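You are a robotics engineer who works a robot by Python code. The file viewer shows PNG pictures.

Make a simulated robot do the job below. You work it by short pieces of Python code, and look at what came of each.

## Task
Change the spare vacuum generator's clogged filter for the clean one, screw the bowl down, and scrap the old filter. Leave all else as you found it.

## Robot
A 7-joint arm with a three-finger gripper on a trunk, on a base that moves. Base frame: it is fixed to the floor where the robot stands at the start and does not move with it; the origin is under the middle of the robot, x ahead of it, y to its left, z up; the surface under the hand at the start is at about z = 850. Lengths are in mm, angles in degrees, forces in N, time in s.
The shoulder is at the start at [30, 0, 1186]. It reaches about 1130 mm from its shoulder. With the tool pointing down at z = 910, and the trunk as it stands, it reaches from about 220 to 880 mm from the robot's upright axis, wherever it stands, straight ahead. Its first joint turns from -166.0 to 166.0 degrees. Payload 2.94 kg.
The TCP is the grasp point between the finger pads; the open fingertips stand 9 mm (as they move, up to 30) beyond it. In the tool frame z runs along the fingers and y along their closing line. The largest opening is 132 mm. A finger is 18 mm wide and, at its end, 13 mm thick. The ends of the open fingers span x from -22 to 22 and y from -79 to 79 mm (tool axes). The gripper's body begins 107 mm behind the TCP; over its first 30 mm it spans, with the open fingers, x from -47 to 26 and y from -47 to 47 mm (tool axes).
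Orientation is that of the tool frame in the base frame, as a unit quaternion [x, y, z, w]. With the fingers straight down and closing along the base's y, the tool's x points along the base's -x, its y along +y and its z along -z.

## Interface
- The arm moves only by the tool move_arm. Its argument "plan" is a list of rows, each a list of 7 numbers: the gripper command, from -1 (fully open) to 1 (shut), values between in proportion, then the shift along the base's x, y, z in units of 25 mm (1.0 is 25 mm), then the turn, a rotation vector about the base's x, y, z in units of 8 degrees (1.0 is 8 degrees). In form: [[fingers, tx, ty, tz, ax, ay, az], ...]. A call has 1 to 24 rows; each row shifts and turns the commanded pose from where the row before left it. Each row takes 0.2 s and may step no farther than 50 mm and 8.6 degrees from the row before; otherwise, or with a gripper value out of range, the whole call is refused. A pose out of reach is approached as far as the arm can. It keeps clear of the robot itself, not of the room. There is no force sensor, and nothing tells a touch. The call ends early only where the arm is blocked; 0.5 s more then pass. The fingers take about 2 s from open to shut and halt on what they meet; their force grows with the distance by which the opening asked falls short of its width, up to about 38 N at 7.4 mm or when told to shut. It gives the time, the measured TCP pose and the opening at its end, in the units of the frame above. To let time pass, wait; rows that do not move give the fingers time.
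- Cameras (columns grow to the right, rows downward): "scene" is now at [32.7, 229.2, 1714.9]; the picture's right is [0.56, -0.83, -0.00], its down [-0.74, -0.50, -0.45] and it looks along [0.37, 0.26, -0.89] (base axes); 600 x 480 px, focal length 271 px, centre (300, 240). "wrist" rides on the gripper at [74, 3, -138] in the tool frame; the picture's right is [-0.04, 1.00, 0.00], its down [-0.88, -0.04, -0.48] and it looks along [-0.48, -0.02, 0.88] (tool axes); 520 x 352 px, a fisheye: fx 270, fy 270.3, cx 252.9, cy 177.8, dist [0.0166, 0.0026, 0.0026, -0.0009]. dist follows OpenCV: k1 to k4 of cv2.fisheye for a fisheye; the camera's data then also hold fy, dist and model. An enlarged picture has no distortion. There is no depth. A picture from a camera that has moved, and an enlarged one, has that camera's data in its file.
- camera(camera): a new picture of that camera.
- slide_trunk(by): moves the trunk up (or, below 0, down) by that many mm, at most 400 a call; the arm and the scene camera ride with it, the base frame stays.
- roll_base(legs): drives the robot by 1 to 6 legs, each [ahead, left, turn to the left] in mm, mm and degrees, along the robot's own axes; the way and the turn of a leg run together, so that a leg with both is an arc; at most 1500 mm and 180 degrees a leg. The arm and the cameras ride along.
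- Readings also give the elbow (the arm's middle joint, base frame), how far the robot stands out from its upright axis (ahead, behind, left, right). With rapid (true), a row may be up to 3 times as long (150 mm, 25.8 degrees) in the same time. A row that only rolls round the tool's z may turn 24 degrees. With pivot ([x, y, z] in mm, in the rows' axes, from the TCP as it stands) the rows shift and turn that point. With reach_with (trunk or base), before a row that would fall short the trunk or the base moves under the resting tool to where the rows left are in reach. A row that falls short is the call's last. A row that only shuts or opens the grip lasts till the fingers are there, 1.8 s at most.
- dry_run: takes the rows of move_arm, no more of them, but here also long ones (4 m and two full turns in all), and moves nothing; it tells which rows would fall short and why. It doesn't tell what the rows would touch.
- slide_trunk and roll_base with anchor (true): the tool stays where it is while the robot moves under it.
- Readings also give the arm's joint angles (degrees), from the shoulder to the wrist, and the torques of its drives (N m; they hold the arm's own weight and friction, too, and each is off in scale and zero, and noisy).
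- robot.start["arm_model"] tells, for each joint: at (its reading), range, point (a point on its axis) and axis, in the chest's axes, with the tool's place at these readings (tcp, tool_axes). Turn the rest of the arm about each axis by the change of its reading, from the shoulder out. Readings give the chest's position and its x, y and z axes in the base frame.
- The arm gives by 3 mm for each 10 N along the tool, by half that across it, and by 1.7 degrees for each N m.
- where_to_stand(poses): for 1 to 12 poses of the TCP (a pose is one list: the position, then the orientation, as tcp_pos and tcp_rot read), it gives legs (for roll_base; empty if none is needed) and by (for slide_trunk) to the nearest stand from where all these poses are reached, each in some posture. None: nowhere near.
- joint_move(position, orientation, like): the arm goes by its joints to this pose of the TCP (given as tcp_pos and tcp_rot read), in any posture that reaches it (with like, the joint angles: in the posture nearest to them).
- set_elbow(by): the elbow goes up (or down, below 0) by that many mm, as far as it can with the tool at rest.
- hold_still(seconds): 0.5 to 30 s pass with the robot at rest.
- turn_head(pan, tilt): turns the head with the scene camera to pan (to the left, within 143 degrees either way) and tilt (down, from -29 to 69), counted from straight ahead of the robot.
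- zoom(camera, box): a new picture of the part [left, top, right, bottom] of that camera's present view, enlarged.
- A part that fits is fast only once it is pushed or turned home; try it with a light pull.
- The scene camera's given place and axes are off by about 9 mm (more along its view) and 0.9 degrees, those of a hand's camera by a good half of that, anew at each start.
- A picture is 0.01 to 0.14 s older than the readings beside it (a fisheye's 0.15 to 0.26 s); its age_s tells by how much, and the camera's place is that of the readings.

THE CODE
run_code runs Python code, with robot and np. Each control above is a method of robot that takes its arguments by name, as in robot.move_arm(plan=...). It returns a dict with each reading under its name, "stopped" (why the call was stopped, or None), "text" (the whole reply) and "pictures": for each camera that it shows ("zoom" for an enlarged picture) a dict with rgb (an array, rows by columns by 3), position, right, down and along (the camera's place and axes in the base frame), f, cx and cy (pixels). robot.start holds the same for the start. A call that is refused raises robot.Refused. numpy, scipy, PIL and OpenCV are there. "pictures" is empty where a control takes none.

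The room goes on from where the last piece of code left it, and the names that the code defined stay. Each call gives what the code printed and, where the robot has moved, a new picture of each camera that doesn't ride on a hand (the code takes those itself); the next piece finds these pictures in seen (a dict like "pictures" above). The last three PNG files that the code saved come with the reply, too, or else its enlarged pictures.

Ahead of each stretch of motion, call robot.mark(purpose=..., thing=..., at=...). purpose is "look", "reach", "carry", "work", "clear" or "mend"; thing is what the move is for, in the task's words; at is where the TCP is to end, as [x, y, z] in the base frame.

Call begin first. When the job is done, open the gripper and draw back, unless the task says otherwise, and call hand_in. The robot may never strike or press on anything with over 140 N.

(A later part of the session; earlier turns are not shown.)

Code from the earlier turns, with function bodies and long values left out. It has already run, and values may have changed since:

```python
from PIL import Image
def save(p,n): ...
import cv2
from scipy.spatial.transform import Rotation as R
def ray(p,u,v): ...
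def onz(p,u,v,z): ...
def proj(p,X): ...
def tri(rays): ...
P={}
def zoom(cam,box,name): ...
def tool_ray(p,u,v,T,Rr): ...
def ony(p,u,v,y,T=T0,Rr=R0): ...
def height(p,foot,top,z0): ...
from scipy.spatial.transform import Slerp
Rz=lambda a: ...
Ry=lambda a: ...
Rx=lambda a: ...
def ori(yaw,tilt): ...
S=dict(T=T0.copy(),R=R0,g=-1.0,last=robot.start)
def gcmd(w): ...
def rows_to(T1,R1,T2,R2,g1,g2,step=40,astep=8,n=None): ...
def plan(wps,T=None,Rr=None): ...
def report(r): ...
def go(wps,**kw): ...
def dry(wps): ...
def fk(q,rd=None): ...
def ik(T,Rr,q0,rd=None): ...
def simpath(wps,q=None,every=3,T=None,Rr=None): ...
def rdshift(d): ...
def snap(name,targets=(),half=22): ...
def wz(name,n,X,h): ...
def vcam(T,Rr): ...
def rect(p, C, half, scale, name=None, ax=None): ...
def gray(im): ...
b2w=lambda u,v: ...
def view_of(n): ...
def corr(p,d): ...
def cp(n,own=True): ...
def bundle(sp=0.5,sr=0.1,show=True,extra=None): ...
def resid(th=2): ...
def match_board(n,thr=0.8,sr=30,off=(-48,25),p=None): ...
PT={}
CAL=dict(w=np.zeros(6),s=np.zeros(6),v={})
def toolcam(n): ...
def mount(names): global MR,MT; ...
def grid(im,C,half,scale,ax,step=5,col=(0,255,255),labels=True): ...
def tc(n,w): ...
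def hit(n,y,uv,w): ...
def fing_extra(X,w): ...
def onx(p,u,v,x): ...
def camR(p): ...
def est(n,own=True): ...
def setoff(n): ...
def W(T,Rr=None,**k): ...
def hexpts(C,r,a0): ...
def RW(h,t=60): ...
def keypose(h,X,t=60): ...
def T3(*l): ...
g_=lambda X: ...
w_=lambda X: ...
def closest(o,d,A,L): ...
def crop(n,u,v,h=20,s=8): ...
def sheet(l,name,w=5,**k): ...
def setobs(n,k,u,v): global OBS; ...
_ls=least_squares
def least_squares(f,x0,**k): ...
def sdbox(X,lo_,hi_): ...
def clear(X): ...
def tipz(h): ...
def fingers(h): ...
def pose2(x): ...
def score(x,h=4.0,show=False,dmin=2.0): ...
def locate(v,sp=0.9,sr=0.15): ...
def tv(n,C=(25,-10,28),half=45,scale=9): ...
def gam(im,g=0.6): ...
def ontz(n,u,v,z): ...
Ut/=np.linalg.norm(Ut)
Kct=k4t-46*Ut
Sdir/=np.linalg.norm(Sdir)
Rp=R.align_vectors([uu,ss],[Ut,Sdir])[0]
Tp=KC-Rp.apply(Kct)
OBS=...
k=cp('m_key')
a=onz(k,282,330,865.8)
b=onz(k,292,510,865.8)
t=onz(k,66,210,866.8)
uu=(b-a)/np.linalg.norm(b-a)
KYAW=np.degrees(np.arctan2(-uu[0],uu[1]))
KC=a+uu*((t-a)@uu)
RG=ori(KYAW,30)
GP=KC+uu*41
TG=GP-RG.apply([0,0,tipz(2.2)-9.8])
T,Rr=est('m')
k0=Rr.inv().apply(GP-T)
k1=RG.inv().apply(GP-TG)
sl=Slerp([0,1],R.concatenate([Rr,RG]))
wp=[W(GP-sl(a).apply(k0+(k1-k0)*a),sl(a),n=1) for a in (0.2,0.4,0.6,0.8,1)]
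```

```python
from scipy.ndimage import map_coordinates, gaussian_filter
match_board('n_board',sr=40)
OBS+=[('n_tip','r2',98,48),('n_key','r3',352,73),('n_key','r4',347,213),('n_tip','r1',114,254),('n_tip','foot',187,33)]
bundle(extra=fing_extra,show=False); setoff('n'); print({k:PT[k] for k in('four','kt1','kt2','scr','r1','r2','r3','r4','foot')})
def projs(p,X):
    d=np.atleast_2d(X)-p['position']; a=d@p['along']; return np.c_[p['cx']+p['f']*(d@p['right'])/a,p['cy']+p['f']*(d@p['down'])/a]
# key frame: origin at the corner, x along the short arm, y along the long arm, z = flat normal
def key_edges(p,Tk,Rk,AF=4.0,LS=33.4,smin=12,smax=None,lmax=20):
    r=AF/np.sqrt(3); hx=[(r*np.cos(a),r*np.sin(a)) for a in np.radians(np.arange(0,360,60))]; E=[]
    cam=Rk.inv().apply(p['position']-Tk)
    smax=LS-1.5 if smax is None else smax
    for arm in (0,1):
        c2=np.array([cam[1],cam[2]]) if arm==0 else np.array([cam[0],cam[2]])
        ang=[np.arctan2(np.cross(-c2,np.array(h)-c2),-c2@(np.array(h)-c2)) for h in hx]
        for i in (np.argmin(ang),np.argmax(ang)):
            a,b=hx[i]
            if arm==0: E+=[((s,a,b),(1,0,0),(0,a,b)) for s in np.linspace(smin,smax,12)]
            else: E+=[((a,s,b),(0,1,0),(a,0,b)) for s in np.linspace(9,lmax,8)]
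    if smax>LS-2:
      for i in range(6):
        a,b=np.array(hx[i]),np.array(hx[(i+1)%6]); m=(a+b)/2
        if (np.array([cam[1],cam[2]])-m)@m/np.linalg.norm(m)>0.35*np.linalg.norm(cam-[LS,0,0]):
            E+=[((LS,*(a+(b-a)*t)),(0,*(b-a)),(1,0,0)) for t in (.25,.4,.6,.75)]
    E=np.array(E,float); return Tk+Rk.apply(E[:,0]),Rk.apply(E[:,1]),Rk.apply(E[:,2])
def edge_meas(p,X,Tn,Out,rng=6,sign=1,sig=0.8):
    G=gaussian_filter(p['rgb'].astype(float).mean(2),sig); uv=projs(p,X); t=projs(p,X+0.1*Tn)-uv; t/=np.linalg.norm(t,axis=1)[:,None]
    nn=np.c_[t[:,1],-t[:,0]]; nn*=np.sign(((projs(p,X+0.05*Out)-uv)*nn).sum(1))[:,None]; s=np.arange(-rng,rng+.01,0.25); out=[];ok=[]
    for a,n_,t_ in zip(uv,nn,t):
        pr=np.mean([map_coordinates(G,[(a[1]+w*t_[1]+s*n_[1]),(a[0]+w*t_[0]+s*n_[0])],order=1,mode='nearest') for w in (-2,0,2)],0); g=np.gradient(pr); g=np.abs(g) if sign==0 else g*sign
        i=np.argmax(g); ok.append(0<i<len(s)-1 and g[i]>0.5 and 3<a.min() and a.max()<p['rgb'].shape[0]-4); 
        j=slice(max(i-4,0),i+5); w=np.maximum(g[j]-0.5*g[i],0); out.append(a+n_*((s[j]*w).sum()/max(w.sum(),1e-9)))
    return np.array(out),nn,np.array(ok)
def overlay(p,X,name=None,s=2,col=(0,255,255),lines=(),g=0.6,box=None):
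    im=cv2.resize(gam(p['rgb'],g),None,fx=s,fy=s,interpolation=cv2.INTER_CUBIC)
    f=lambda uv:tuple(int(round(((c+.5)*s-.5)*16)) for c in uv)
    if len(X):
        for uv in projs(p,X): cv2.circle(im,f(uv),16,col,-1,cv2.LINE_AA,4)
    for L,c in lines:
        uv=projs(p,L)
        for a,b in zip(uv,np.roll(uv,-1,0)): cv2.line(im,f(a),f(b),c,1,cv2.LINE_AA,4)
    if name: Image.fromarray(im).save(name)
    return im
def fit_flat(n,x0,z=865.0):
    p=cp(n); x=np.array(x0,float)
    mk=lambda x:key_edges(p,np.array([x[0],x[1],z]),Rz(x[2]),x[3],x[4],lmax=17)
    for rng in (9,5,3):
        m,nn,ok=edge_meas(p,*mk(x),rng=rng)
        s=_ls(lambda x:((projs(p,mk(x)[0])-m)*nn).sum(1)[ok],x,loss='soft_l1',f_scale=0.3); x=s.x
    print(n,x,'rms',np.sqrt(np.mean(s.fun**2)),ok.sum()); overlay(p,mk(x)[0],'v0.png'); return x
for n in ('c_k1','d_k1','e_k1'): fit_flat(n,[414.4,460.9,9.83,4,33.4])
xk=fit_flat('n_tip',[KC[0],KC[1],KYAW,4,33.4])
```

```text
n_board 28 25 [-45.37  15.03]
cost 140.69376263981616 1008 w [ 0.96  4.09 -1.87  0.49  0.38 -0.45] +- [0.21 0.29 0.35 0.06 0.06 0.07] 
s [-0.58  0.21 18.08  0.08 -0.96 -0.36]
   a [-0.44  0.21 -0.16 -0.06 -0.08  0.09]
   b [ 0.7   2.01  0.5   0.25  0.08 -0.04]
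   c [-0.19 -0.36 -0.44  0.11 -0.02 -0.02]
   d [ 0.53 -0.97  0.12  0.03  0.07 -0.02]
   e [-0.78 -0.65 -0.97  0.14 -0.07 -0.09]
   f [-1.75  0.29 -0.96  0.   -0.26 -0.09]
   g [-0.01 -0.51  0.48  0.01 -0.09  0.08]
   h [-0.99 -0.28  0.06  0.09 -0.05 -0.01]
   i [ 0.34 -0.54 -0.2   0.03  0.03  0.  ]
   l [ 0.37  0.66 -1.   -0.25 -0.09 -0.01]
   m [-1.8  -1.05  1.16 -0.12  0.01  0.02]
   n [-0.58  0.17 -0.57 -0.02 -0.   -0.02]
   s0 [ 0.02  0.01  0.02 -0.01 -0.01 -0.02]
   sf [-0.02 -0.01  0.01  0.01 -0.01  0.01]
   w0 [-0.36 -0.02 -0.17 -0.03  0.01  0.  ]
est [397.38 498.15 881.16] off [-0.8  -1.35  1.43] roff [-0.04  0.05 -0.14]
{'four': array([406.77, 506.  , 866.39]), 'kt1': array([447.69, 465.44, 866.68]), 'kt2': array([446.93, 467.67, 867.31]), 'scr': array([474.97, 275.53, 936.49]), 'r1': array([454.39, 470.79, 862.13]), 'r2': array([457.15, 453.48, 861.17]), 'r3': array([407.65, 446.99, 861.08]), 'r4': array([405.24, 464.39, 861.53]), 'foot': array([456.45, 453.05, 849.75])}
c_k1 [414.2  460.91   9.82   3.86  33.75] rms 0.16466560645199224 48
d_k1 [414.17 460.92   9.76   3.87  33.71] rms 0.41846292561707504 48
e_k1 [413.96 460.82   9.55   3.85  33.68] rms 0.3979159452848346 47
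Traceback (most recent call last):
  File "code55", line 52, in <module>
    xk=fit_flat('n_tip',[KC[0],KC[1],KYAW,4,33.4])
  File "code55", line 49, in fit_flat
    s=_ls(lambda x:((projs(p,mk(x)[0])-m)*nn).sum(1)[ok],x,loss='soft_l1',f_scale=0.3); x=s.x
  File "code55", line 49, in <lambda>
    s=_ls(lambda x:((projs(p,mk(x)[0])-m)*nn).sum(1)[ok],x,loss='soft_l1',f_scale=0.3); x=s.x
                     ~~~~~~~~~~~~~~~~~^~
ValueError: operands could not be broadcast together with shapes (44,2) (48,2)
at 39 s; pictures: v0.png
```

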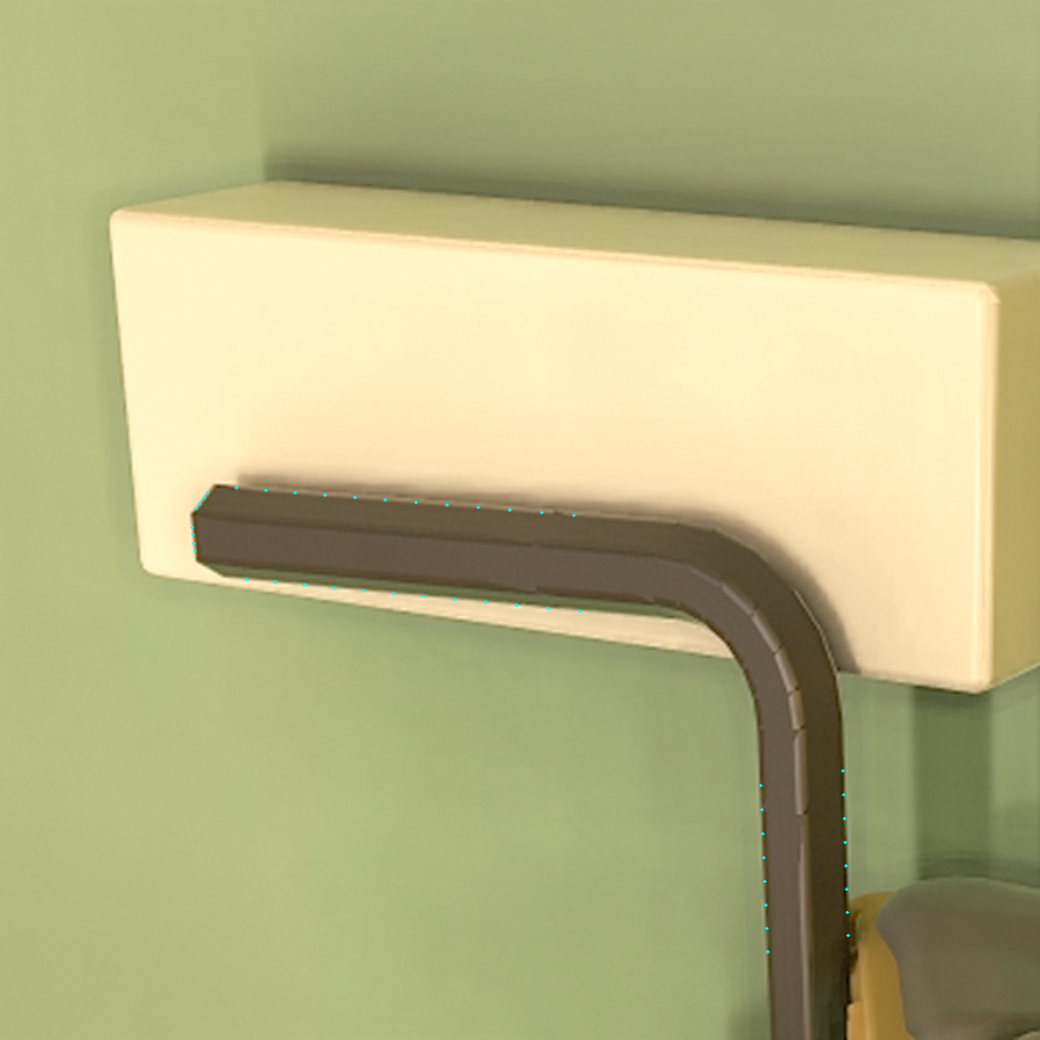

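```python
def fit_key(p,Tk,Rk,prior,name='v0.png',lmax=17,smax=None,rngs=(9,5,3),AF=3.86):
    # prior: sigmas for shift (3, mm) and turn (3, deg) in the key's frame
    x=np.zeros(6); mk=lambda x:(Tk+Rk.apply(x[:3]),Rk*R.from_rotvec(x[3:],degrees=True))
    for rng in rngs:
        T1,R1=mk(x); X,Tn,Out=key_edges(p,T1,R1,AF,33.7,lmax=lmax,smax=smax); L=R1.inv().apply(X-T1)
        m,nn,ok=edge_meas(p,X,Tn,Out,rng=rng)
        def f(x):
            T2,R2=mk(x); return np.r_[((projs(p,T2+R2.apply(L))-m)*nn).sum(1)[ok]/0.5,x/np.array(prior)]
        s=_ls(f,x,loss='soft_l1',f_scale=1); x=s.x
    T1,R1=mk(x); print('fit',x,'rms px',round(0.5*np.sqrt(np.mean(s.fun[:-6]**2)),2),ok.sum(),len(ok))
    if name: overlay(p,T1+R1.apply(L),name)
    return T1,R1
Tk,Rk=fit_key(cp('n_tip'),np.array([KC[0],KC[1],864.5]),Rz(KYAW),[3,3,.01,.01,.01,3],lmax=19)
T,Rr=est('n'); KH=(Rr.inv().apply(Tk-T),Rr.inv()*Rk); print(Tk,KH[0],KH[1].as_matrix().T)
KT=KH[0]+KH[1].apply([33.7,0,0]); print('tip',KT); S['key_home']=(Tk,Rk)
```

```text
fit [-0.41  0.91 -0.    0.    0.   -0.4 ] rms px 0.48 48 48
[414.15 460.23 864.5 ] [40.21 -0.04 19.49] [[ 0.   -0.87  0.5 ]
 [-1.   -0.   -0.  ]
 [ 0.01 -0.5  -0.87]]
tip [ 40.22 -29.26  36.28]
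at 39 s; pictures: v0.png
```

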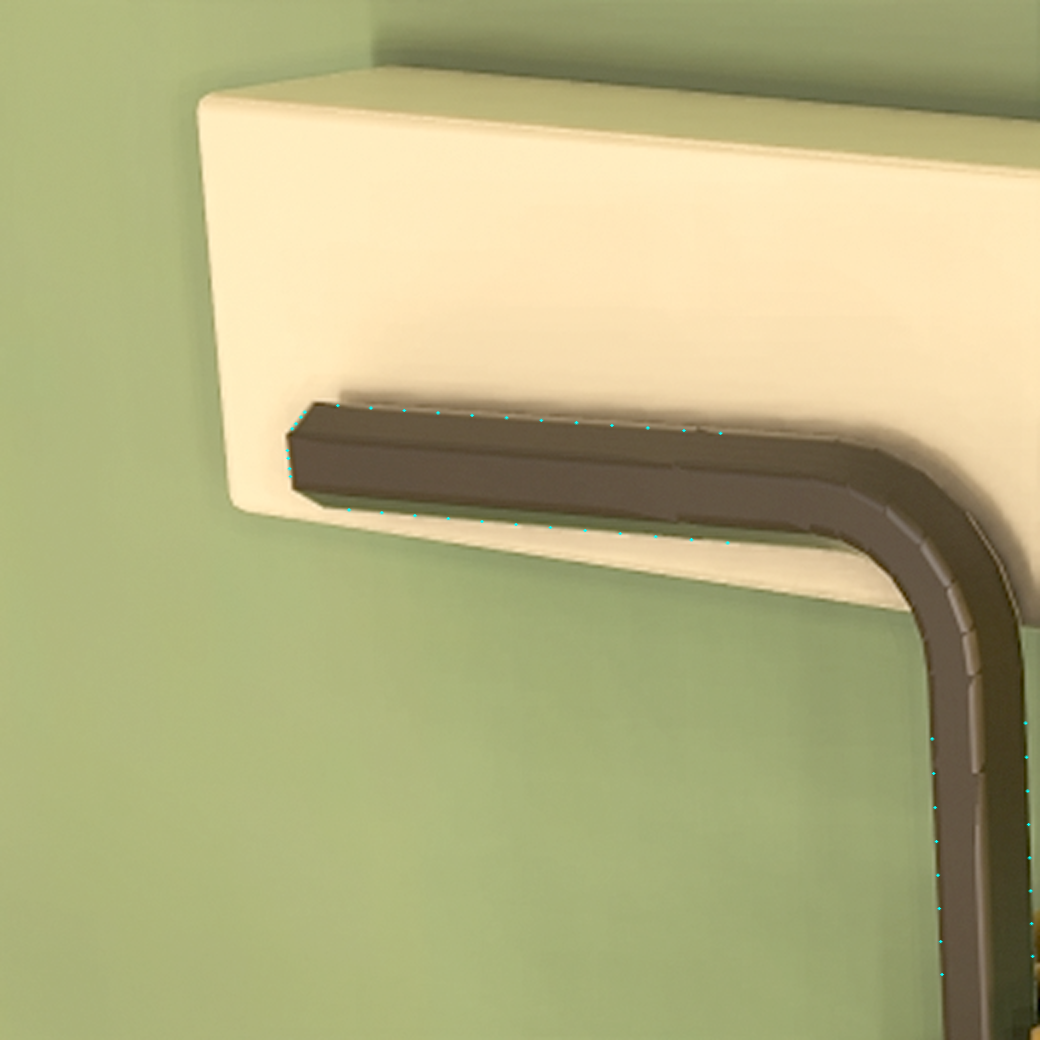

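```python
def keyR(h): # short arm down, hand heading h
    return R.align_vectors([[0,0,-1],Rz(h+270).apply([1,0,0])],[KH[1].apply([1,0,0]),KH[1].apply([0,1,0])])[0]
def keypose(h,X): Rr=keyR(h); return np.array(X)-Rr.apply(KH[0]+KH[1].apply([33.7,0,0])),Rr
SCR=PT['scr'].copy(); S['key_grasp']=(S['T'].copy(),S['R'])
Th,Rh=keypose(-83,SCR+[0,0,9]); sl=Slerp([0,1],R.concatenate([S['R'],Rh]))
robot.mark(purpose='carry',thing='hex key',at=[float(x) for x in Th])
go([dict(T=S['T']+[0,0,22],n=2),dict(T=[412,462,935],R=sl(0.42))])
snap('o',[('tip',(220,100),30)])
KH2=fit_key(toolcam('o_tip'),*KH,[1,1,1,2,5,2],lmax=19); print(KH2[0]+KH2[1].apply([33.7,0,0]))
```

```text
t 40.7 stopped None tcp [412.  460.9 936.3] err [ 0.  -1.1  1.3] rerr [0.12 0.49 0.04] grip 4.0
   q [-57.5, 40.1, 6.5, 92.7, -20.0, 53.1, -63.6] tau [-0.48, -33.25, -21.5, -8.74, -0.58, 0.52, 0.1]
fit [-1.28 -0.78  2.21  0.26  1.08  0.39] rms px 0.24 46 48
[ 40.77 -28.93  34.27]
at 41 s; pictures: scene, o.png, o_tip.png, v0.png
```

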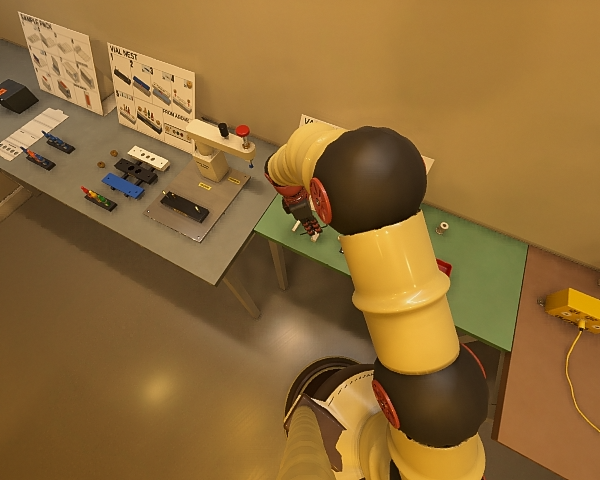

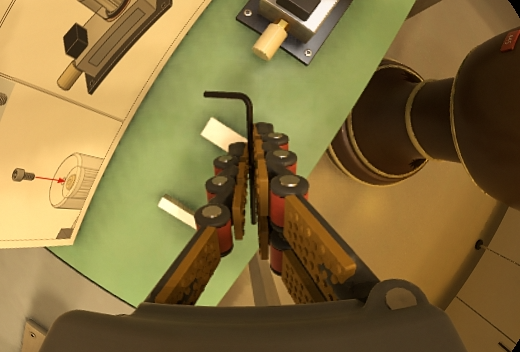

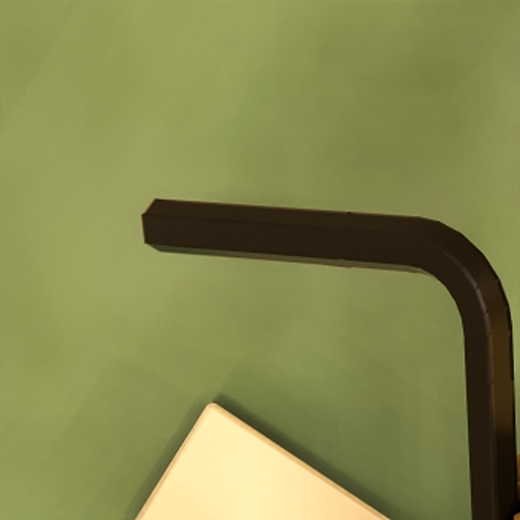

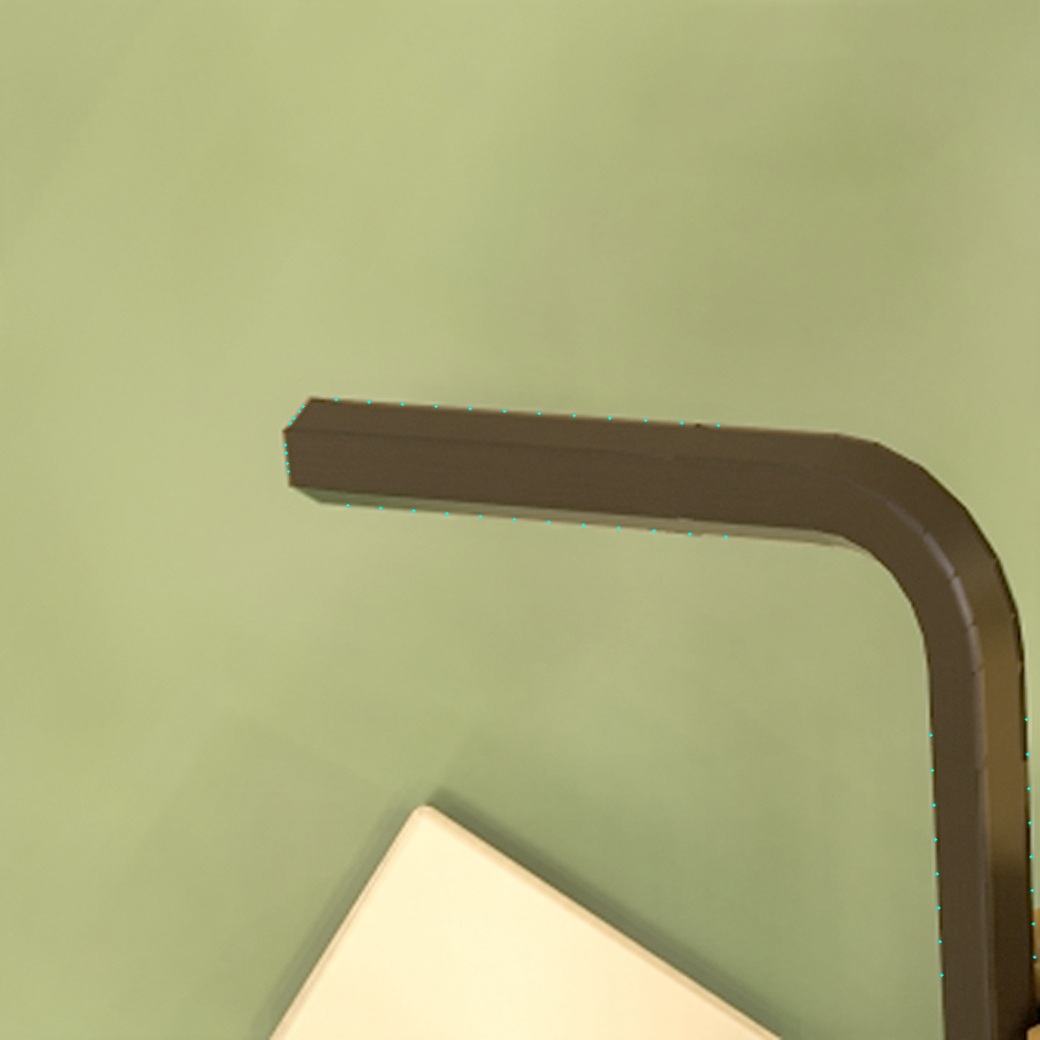

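```python
S['off']=np.array([1.5,0.5,0]); S['roff']=R.identity()
wp=[dict(T=[425,375,985],R=sl(0.72)),W(Th+[0,8,6],Rh),W(Th,Rh,n=2)]
rows,_,_,_=plan(wp); T=S['T'].copy(); Rr=S['R']
for row in rows:
    T=T+25*np.array(row[1:4]); Rr=R.from_rotvec(8*np.array(row[4:7]),degrees=True)*Rr; print((T+Rr.apply(KT)).round(),end=' ')
go(wp)
snap('p',[('tip',(205,100),30),('gen',SCR+[0,0,-45],95),('board',(100,40),60)])
save(P['p_gen'],'v1.png');save(P['p_tip'],'v2.png')
```

```text
[468. 429. 918.] [470. 413. 926.] [472. 397. 934.] [473. 380. 942.] [474. 363. 950.] [474. 348. 950.] [474. 332. 950.] [474. 316. 951.] [474. 300. 951.] [473. 283. 951.] [473. 279. 948.] [473. 275. 945.] t 43.5 stopped None tcp [428.7 286.5 991.8] err [-2.75 -0.16  2.85] rerr [-0.    0.11 -0.22] grip 4.0
   q [-54.3, 45.1, 7.4, 93.0, -36.0, 86.8, -112.5] tau [-0.69, -33.43, -19.84, -7.47, -0.78, 1.83, 0.11]
at 44 s; pictures: scene, p_board.png, v1.png, v2.png
```

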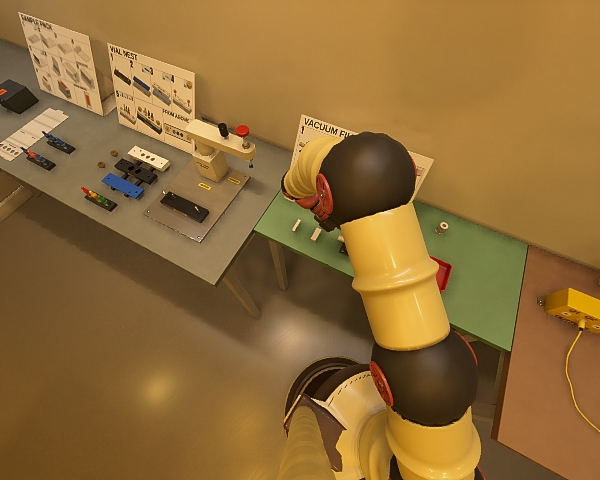

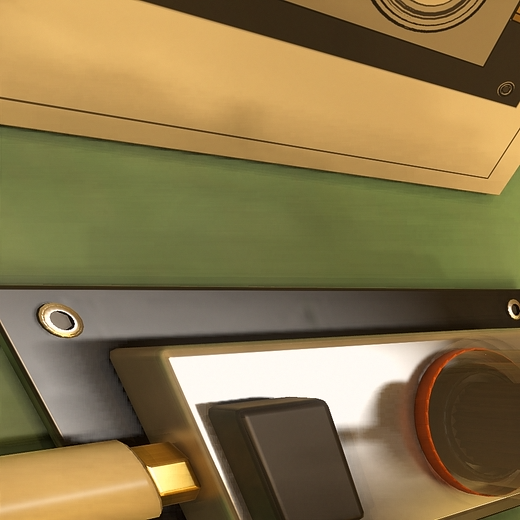

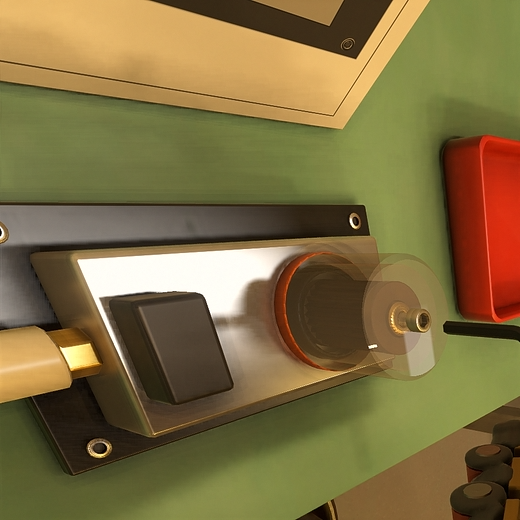

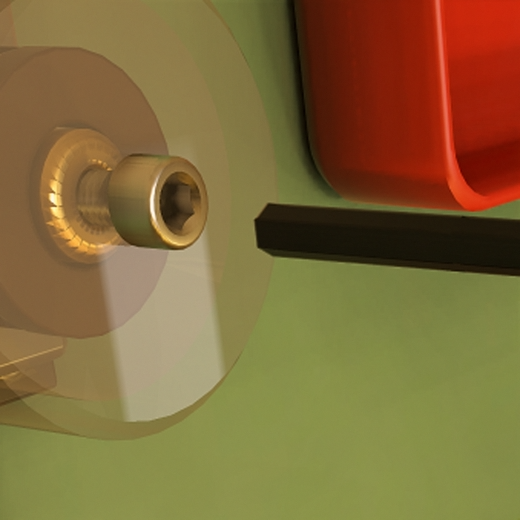

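```python
def circ(C,r,n=36,a0=0,a1=360):
    a=np.radians(np.linspace(a0,a1,n,endpoint=False)); o=np.c_[np.cos(a),np.sin(a),0*a]; return np.array(C)+r*o,np.c_[-np.sin(a),np.cos(a),0*a],o
def fit_circle(n,uv,z,r,sign=0,free_r=True,rngs=(4,2.5),p=None,a0=0,a1=360):
    p=p or cp(n); C=onz(p,*uv,z); x=np.array([C[0],C[1],r])
    mk=lambda x:circ([x[0],x[1],z],x[2] if free_r else r,36,a0,a1)
    for rng in rngs:
        m,nn,ok=edge_meas(p,*mk(x),rng=rng,sign=sign)
        s=_ls(lambda x:np.r_[((projs(p,mk(x)[0])-m)*nn).sum(1)[ok],(x[2]-r)*.3],x,loss='cauchy',f_scale=0.4); x=s.x
    c=proj(p,[x[0],x[1],z]); print(n,'circle',x,c,'rms',round(np.sqrt(np.mean(s.fun**2)),2),ok.sum()); return c,x,mk(x)[0]
wz('p','a',proj(P['p'],PT['a']),22); wz('p','c',proj(P['p'],PT['c']),22); wz('p','k2',(220,100),30)
tiles=[]
def tile(p,X,c,h=40,s=4):
    im=overlay(p,X,s=s); return cv2.getRectSubPix(im,(2*h*s,2*h*s),(float(c[0]*s),float(c[1]*s)))
for n,uv in [('b_scr2',(234,266)),('f_tip',(204,240)),('g_scr',(268.5,267.5)),('p_tip',(181,203))]:
    c,x,X=fit_circle(n,uv,SCR[2],2.78,sign=1); setobs(n,'scr',*c); tiles.append(tile(cp(n),X,c))
Image.fromarray(np.hstack(tiles)).save('v0.png')
save(P['p_a'],'v1.png');save(P['p_c'],'v2.png')
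```

```text
b_scr2 circle [475.34 275.45   2.78] [231.74 265.48] rms 0.12 36
f_tip circle [474.98 275.4    2.77] [204.23 240.34] rms 0.18 35
g_scr circle [475.1  275.46   2.78] [268.99 268.17] rms 0.59 18
p_tip circle [475.08 270.24   2.81] [180.35 203.64] rms 0.18 32
at 44 s; pictures: v0.png, v1.png, v2.png
```

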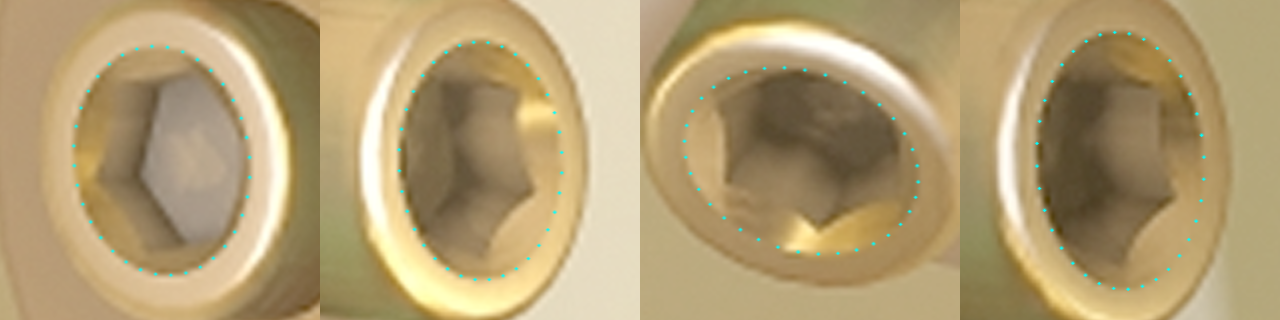

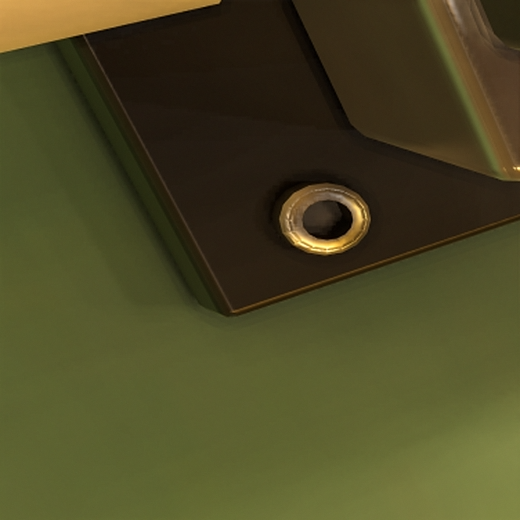

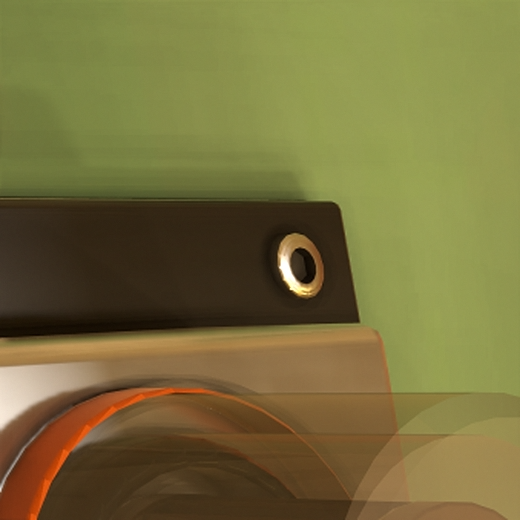

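```python
OBS+=[('p_a','a',327,220),('p_c','c',303,265),('p_board','b',62,320),('p_gen','bc',341,129)]
bundle(sp=0.9,sr=0.18,extra=fing_extra,show=False); setoff('p'); SCR=PT['scr'].copy(); print({k:PT[k] for k in ('scr','a','b','c','d','four')}); resid(2.5)
Tk,Rk=fit_key(cp('n_tip'),np.array([KC[0],KC[1],PT['four'][2]-1.95]),Rz(KYAW),[3,3,.01,.01,.01,3],lmax=19,name=None)
T,Rr=est('n'); KH=(Rr.inv().apply(Tk-T),Rr.inv()*Rk); print('tip in hand at grasp',KH[0]+KH[1].apply([33.7,0,0]))
KH0=KH
KH=fit_key(toolcam('p_k2'),*KH0,[.15,.15,.15,.5,1,.5],lmax=19); KT=KH[0]+KH[1].apply([33.7,0,0]); print('tip in hand now',KT)
T,Rr=est('p'); tip=T+Rr.apply(KT); print('tip-socket',tip-SCR,'short arm',(Rr*KH[1]).apply([1,0,0])*100,'long',np.degrees(np.arctan2(*(Rr*KH[1]).apply([0,1,0])[1::-1])))
a=rect(cp('b_scr2'),SCR-[0,0,.5],5,50); b=rect(cp('p_tip'),SCR-[0,0,.5],5,50); c=rect(cp('g_scr'),SCR-[0,0,.5],5,50)
def drawhex(im,a0,r=2.38,sc=50):
    im=gam(im,0.7).copy(); H=hexpts([0,0,0],r,a0); uv=np.c_[-H[:,1],-H[:,0]]*sc+im.shape[0]/2-.5
    cv2.polylines(im,[(uv*16).astype(np.int32)],True,(0,255,255),1,cv2.LINE_AA,4); return im
Image.fromarray(np.hstack([drawhex(x,7.4) for x in (a,b,c)])).save('v1.png')
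```

```text
cost 125.93876109152244 1024 w [ 0.96  4.14 -1.75  0.43  0.4  -0.45] +- [0.26 0.34 0.35 0.08 0.08 0.09] 
s [-1.02  0.34 18.83  0.08 -0.91 -0.33]
   a [-0.41  0.12 -0.3  -0.01 -0.09  0.08]
   b [ 1.    2.27  0.46  0.36  0.01 -0.04]
   c [-0.29 -0.75 -0.66  0.13 -0.03 -0.05]
   d [ 0.57 -1.48 -0.01  0.02  0.01 -0.07]
   e [-0.97 -1.01 -1.29  0.15 -0.07 -0.11]
   f [-1.65  0.25 -1.04  0.07 -0.28 -0.13]
   g [-0.05 -0.77  0.38  0.03 -0.14  0.11]
   h [-1.28 -0.3  -0.03  0.17 -0.04 -0.01]
   i [ 0.18 -0.75 -0.4   0.05  0.02 -0.01]
   l [ 0.37  0.31 -1.22 -0.25 -0.12 -0.04]
   m [-2.04 -1.51  0.84 -0.15  0.03 -0.01]
   n [-0.96 -0.14 -1.07 -0.02  0.06 -0.01]
   p [-2.69  0.26 -1.34 -0.15 -0.24  0.02]
   s0 [ 0.05  0.    0.09 -0.01 -0.02 -0.05]
   sf [-0.06 -0.    0.02  0.01 -0.02  0.03]
   w0 [-0.5  -0.12 -0.44  0.03 -0.   -0.  ]
est [431.38 287.05 990.44] off [-0.07  0.4   1.5 ] roff [ 0.26  0.07 -0.37]
{'scr': array([474.88, 275.57, 936.6 ]), 'a': array([431.98, 350.9 , 855.81]), 'b': array([497.29, 359.29, 856.4 ]), 'c': array([514.15, 230.32, 855.79]), 'd': array([448.65, 221.92, 856.02]), 'four': array([406.91, 505.86, 866.29])}
s0_key r1 [-2.9  -0.51]
d_k1 foot [ 2.65 -0.02]
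n_tip foot [-2.46 -0.47]
p_c c [-0.33 -3.42]
p_gen bc [0.82 3.22]
fit [-0.1   0.74  0.   -0.    0.   -0.28] rms px 0.51 48 48
tip in hand at grasp [ 39.81 -29.29  36.84]
fit [-0.28 -0.33  0.15  1.13 -1.18  0.02] rms px 0.73 47 48
tip in hand now [ 40.14 -29.46  35.97]
tip-socket [-1.74  0.13 10.26] short arm [ -0.56   2.57 -99.97] long -174.5136199554777
at 44 s; pictures: v0.png, v1.png
```

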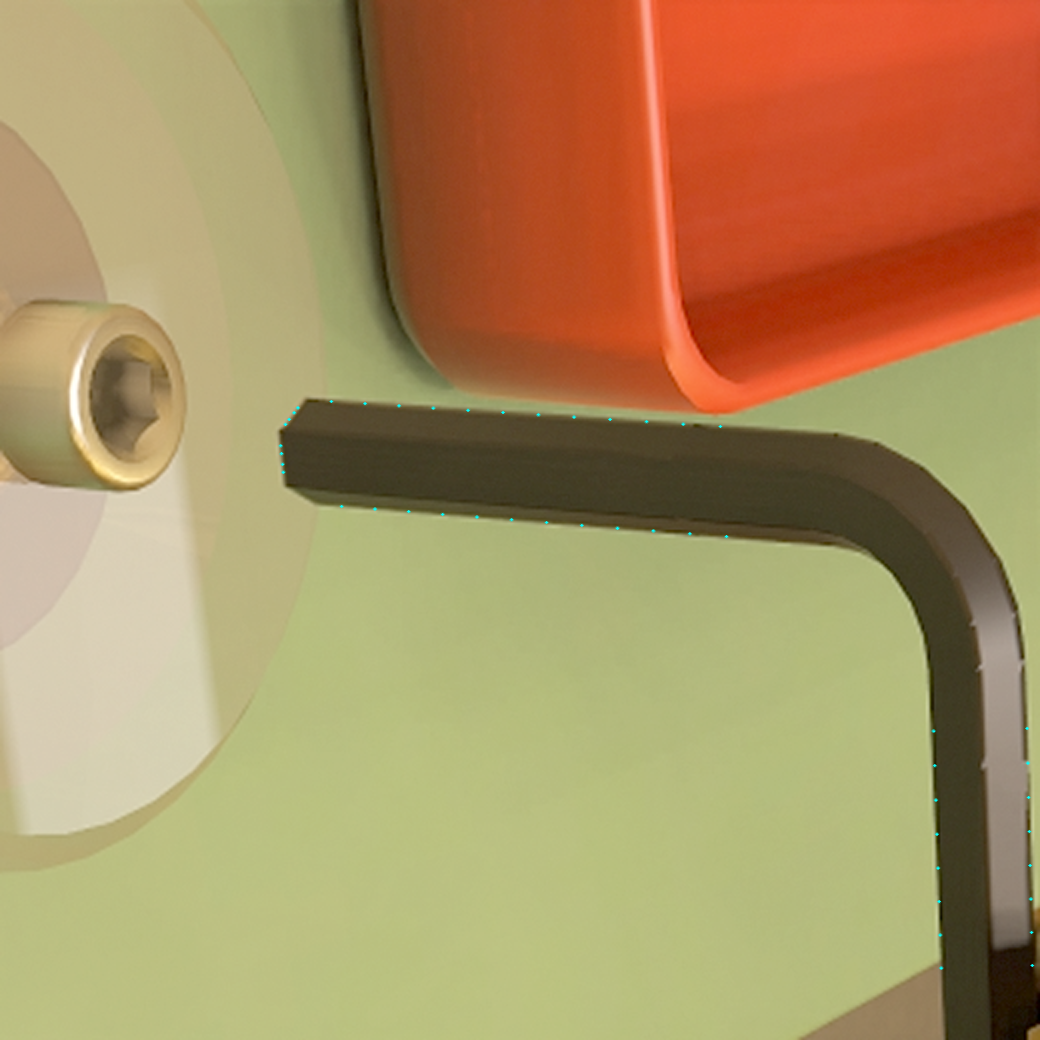

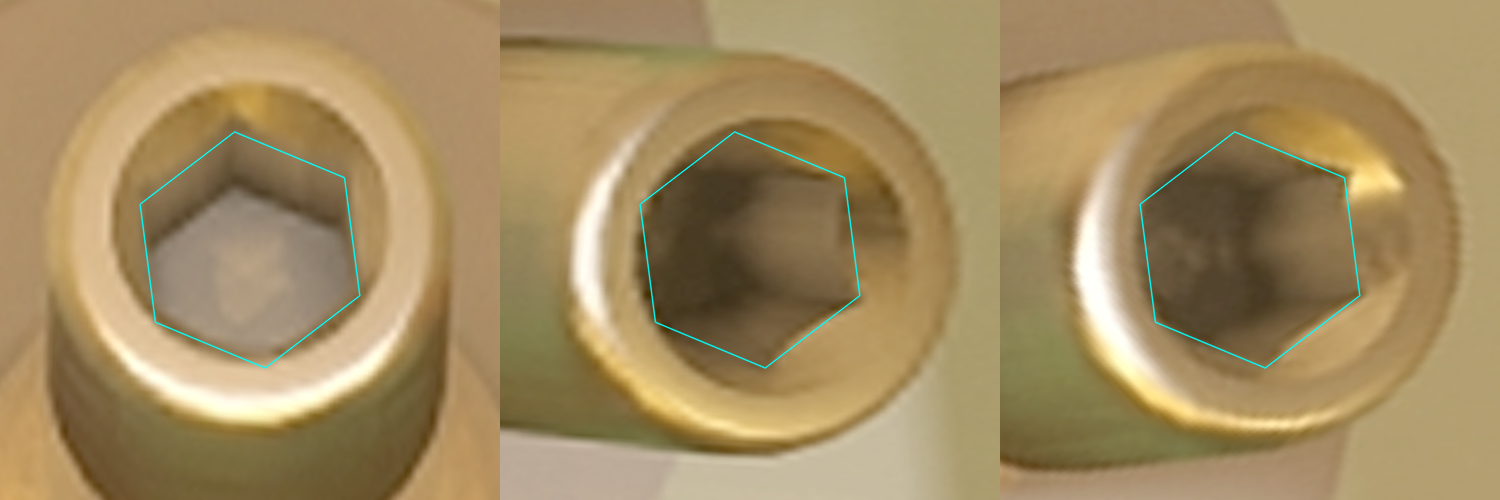

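```python
wz('p','key',(245,120),55)
A,B=gam(P['n_key']['rgb'],.55),gam(P['p_key']['rgb'],.55)
def cr(im,u,v,h=22,s=8):
    im=cv2.resize(im[v-h:v+h,u-h:u+h],None,fx=s,fy=s,interpolation=cv2.INTER_CUBIC).copy(); cv2.drawMarker(im,(h*s,h*s),(0,255,255),0,30,1); return im
Image.fromarray(np.vstack([np.hstack([cr(im,*uv) for uv in [(287,486),(281,222),(200,160),(85,155)]]) for im in (A,B)])).save('v1.png')
```

```text
at 44 s; pictures: p_key.png, v1.png
```

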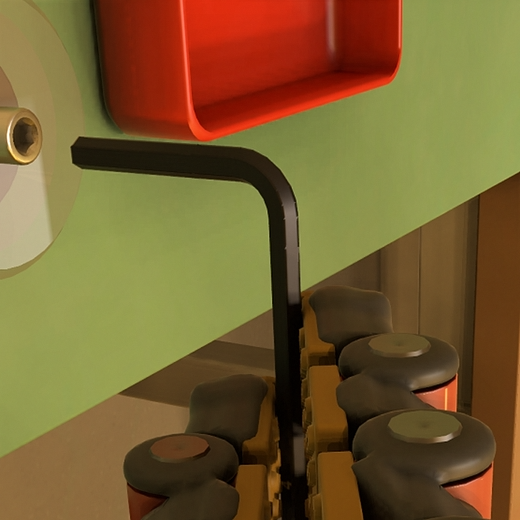

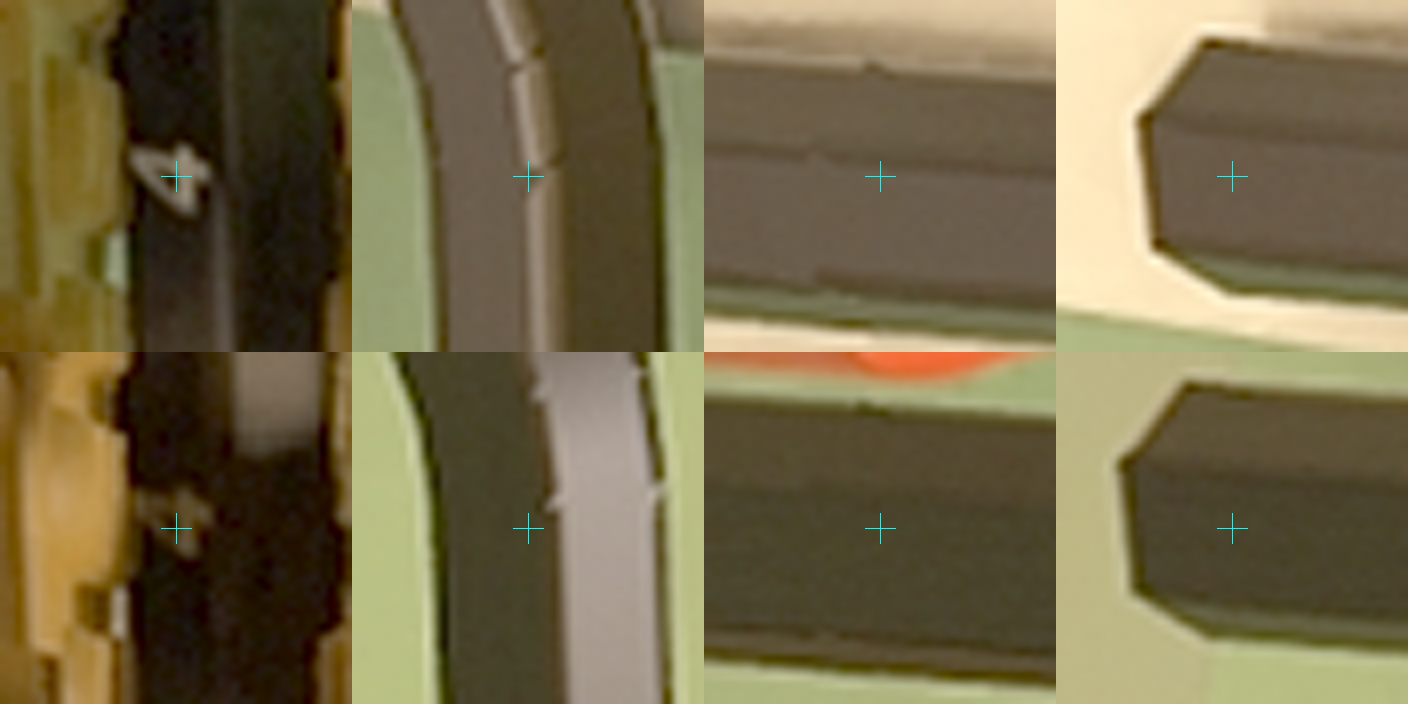

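```python
LM={}
def addlm(k,n,z=None,uv=None,half=5):
    uv=uv if uv is not None else [o[2:4] for o in OBS if o[0]==n and o[1]==k][0]
    X=onz(cp(n),*uv,PT[k][2] if z is None else z); LM[k]=(X,gray(rect(cp(n),X,half,10)),half)
def subpix(r):
    _,mx,_,(x,y)=cv2.minMaxLoc(r)
    if min(x,y)<1 or x>r.shape[1]-2 or y>r.shape[0]-2: return 0,x,y
    return mx,x+.5*(r[y,x-1]-r[y,x+1])/(r[y,x-1]-2*mx+r[y,x+1]),y+.5*(r[y-1,x]-r[y+1,x])/(r[y-1,x]-2*mx+r[y+1,x])
def track(v,keys,d0,thr=0.7,sr=5):
    CAL['v'][v]=np.array(d0); got=[]
    for k in keys:
        X,ref,half=LM[k]; uv=proj(cp(v),X)
        if not(6<uv[0]<514 and 6<uv[1]<346): continue
        n=v+'_L'+k; wz(v,'L'+k,uv,24); im=gray(rect(cp(n),X,half+sr,10))
        mx,x,y=subpix(cv2.matchTemplate(im,ref,cv2.TM_CCOEFF_NORMED))
        if mx<thr: print('lost',k,round(mx,2)); continue
        Y=X+np.array([-(y-sr*10)/10,-(x-sr*10)/10,0]); got.append((n,k,X,proj(cp(n),Y)))
    return got
def solve(v,got,d0,sp=1.0,sr=0.15,sig=0.08):
    def f(d):
        r=[]
        for n,k,X,uv in got:
            q=corr(P[n],CAL['w']+d); a=(X-q['position'])@q['along']; r+=list((proj(q,X)-uv)/(q['f']/a*sig))
        return np.r_[r,(d-d0)/np.array([sp]*3+[sr]*3)]
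    s=_ls(f,np.array(d0),loss='soft_l1',f_scale=2); CAL['v'][v]=s.x; print('solve',v,[g[1] for g in got],s.x,'cost',round(s.cost,1))
import os
def clean():
    for f in os.listdir('.'):
        if f.endswith('.png') and not f.startswith('v'): os.remove(f)
for k,n in [('a','p_a'),('c','p_c'),('b','p_board')]: addlm(k,n)
X=onz(cp('p_tip'),*[o[2:4] for o in OBS if o[0]=='p_tip' and o[1]=='scr'][0],SCR[2]); print(X-SCR); SCRp=X
addlm('hd','p_tip',z=SCR[2]-3,uv=proj(cp('p_tip'),SCRp+[0,3,-3]),half=5)
def key_state(v,fit=True):
    global KH,KT
    wz(v,'k2',(220,100),30)
    if fit: KH=fit_key(toolcam(v+'_k2'),*KH,[.15,.15,.15,.5,1,.5],lmax=19,smax=fit if fit is not True else None,name=None,rngs=(6,3)); KT=KH[0]+KH[1].apply([33.7,0,0])
    T,Rr=est(v); tip=T+Rr.apply(KT); Rk=Rr*KH[1]
    print('KT',KT,'tip-socket',tip-SCRp,'short arm',Rk.apply([1,0,0])*100,'long',round(np.degrees(np.arctan2(*Rk.apply([0,1,0])[1::-1]))%360,1)); return tip
Th,Rh=keypose(-83,SCRp+[0,0,1.5])
robot.mark(purpose='work',thing='bowl screw',at=[float(x) for x in Th])
go([W(Th,Rh,n=3)])
snap('q'); solve('q',track('q',['a','b','c','hd'],CAL['v']['p']),CAL['v']['p']); setoff('q'); tip=key_state('q',fit=31)
clean(); overlay(cp('q_k2'),np.vstack([circ(SCRp,2.78)[0],[tip]]),'v1.png');
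```

```text
[-0.12  0.07  0.  ]
t 44.5 stopped None tcp [431.4 284.  982. ] err [-1.11 -2.59  2.36] rerr [ 0.11 -0.19  0.05] grip 4.0
   q [-54.9, 46.0, 8.1, 93.1, -37.8, 86.3, -111.7] tau [-0.45, -32.61, -19.74, -6.53, -0.83, 1.88, 0.11]
solve q ['a', 'b', 'c', 'hd'] [-1.03 -0.52 -0.69 -0.18 -0.3   0.05] cost 2.7
est [432.38 285.1  980.96] off [-0.13 -1.49  1.32] roff [ 0.5  -0.19 -0.11]
fit [-0.06  0.03  0.11 -0.12  0.41  0.01] rms px 0.75 40 40
KT [ 40.1  -29.34  36.05] tip-socket [ 0.17 -1.64  1.53] short arm [   0.53   -0.29 -100.  ] long 187.4
at 45 s; pictures: scene, v1.png
```

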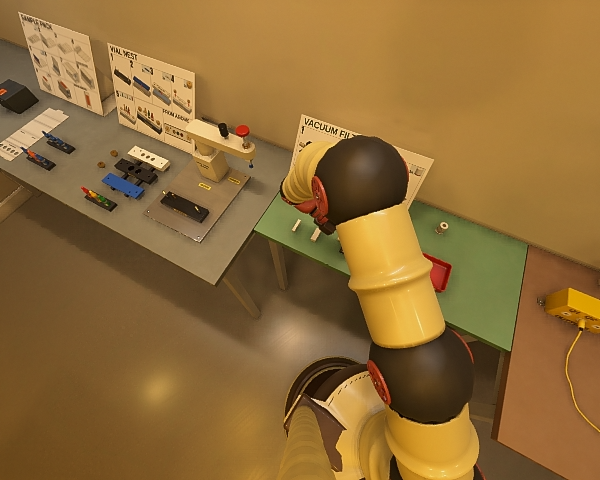

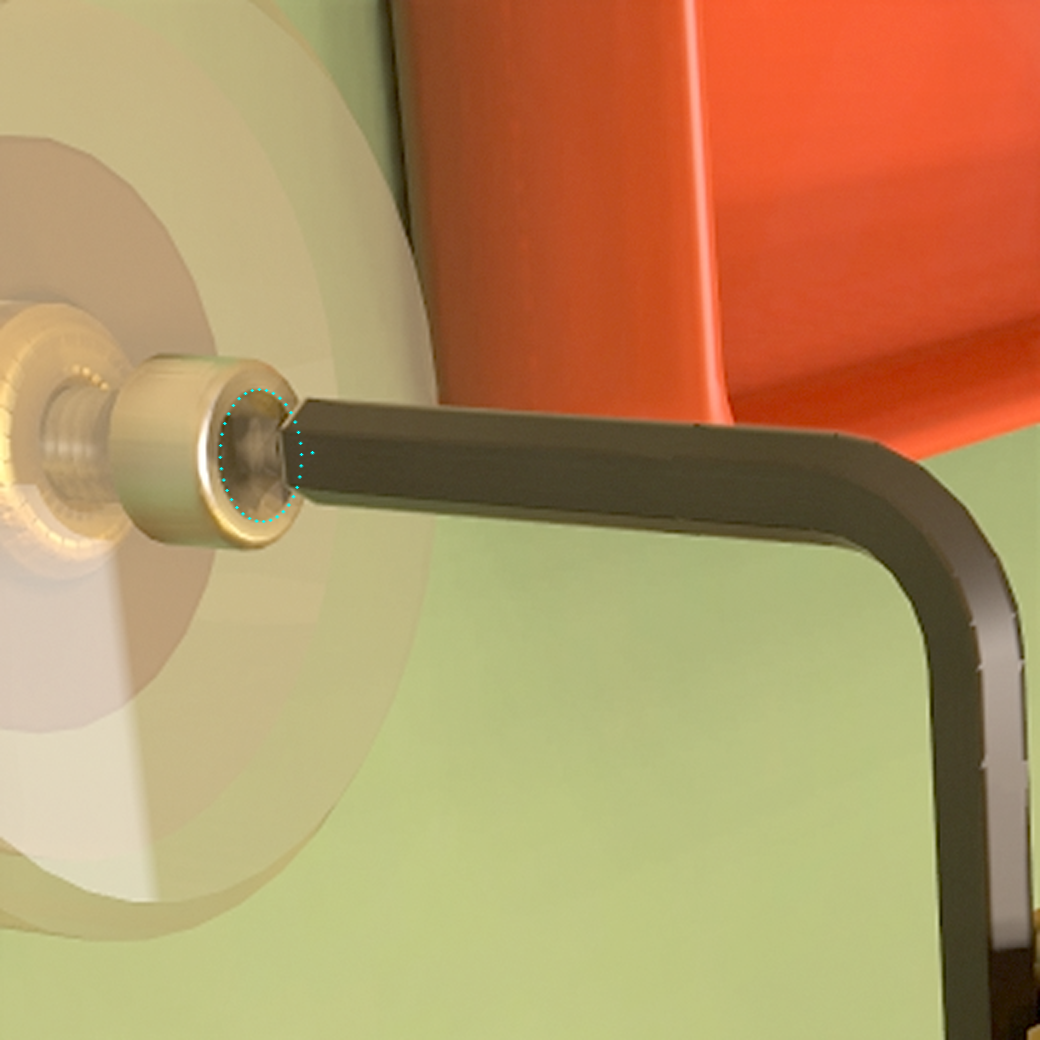

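```python
def look(v,prev,keys=('a','b','c','hd'),fit=30,ref='p'):
    snap(v); d0=CAL['v'][prev]; solve(v,track(v,keys,d0),(d0+CAL['v'][ref])/2); setoff(v); tip=key_state(v,fit=fit); clean()
    im=overlay(cp(v+'_k2'),np.vstack([circ(SCRp,2.78)[0],[tip]]),s=4); c=proj(cp(v+'_k2'),SCRp)
    Image.fromarray(cv2.getRectSubPix(im,(900,600),(float(c[0]*4+60),float(c[1]*4)))).save('v1.png'); return tip
go([dict(T=S['T']+[-0.15,1.6,-1.3],n=2)])
tip=look('r','q')
```

```text
t 45.2 stopped None tcp [432.1 287.2 980. ] err [-0.26 -0.99  1.66] rerr [ 0.11 -0.09 -0.01] grip 4.0
   q [-54.9, 46.3, 8.0, 92.6, -37.7, 86.5, -111.8] tau [-0.09, -32.89, -19.62, -6.67, -0.88, 1.81, 0.05]
solve r ['a', 'b', 'c', 'hd'] [-2.51  0.39  0.23 -0.07 -0.26  0.07] cost 2.1
est [433.06 286.81 979.1 ] off [ 0.71 -1.38  0.76] roff [ 0.4  -0.14 -0.13]
fit [-0.06  0.02  0.11 -0.12  0.25 -0.05] rms px 0.74 40 40
KT [ 40.1  -29.27  36.05] tip-socket [ 0.83 -0.06 -0.28] short arm [  0.58  -0.9  -99.99] long 187.5
at 45 s; pictures: scene, v1.png
```

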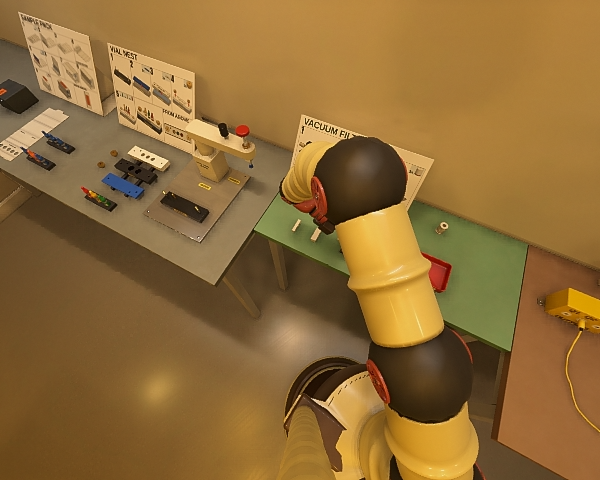

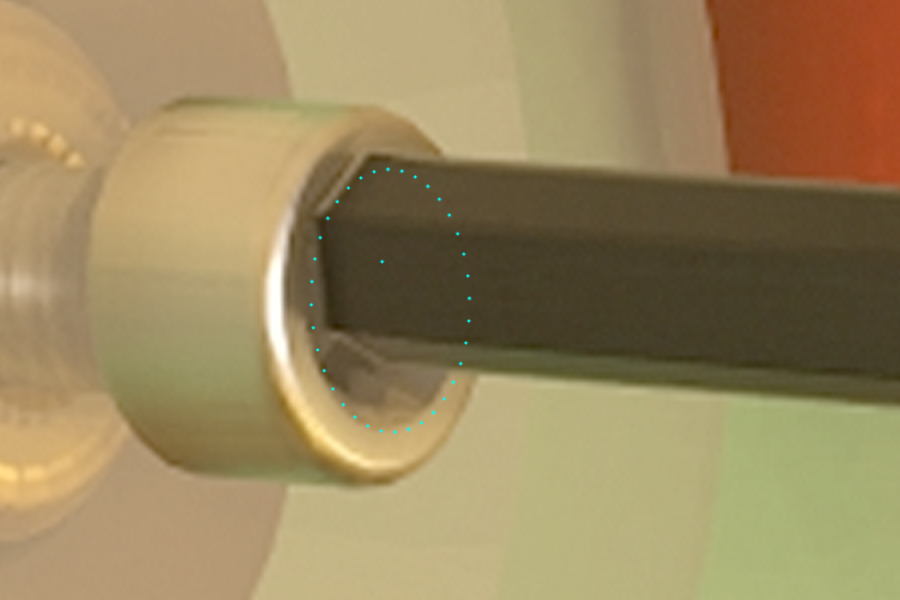

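```python
T=S['T']+[-1.0,0,0.1]
go([dict(T=T,n=1),dict(n=1),dict(T=T+[0,0.1,-2.2],n=2)])
tip=look('t','r',fit=28)
```

```text
t 46.6 stopped None tcp [429.7 287.3 980. ] err [-1.66 -0.99  3.76] rerr [-0.14 -0.19 -0.37] grip 4.0
   q [-55.0, 46.9, 7.9, 92.0, -37.6, 87.0, -111.7] tau [-0.34, -29.75, -17.93, -6.26, -0.57, 0.07, -0.02]
lost hd 0.66
solve t ['a', 'b', 'c'] [-1.57 -0.64 -0.39  0.12 -0.27  0.02] cost 2.7
est [432.39 288.7  978.54] off [1.03 0.41 2.3 ] roff [ 0.14 -0.39 -0.26]
fit [-0.14 -0.04  0.01  0.06  0.1  -0.18] rms px 0.57 37 40
KT [ 40.25 -29.11  36.03] tip-socket [ 0.46  1.51 -0.45] short arm [  1.35  -1.48 -99.98] long 187.3
at 47 s; pictures: scene, v1.png
```

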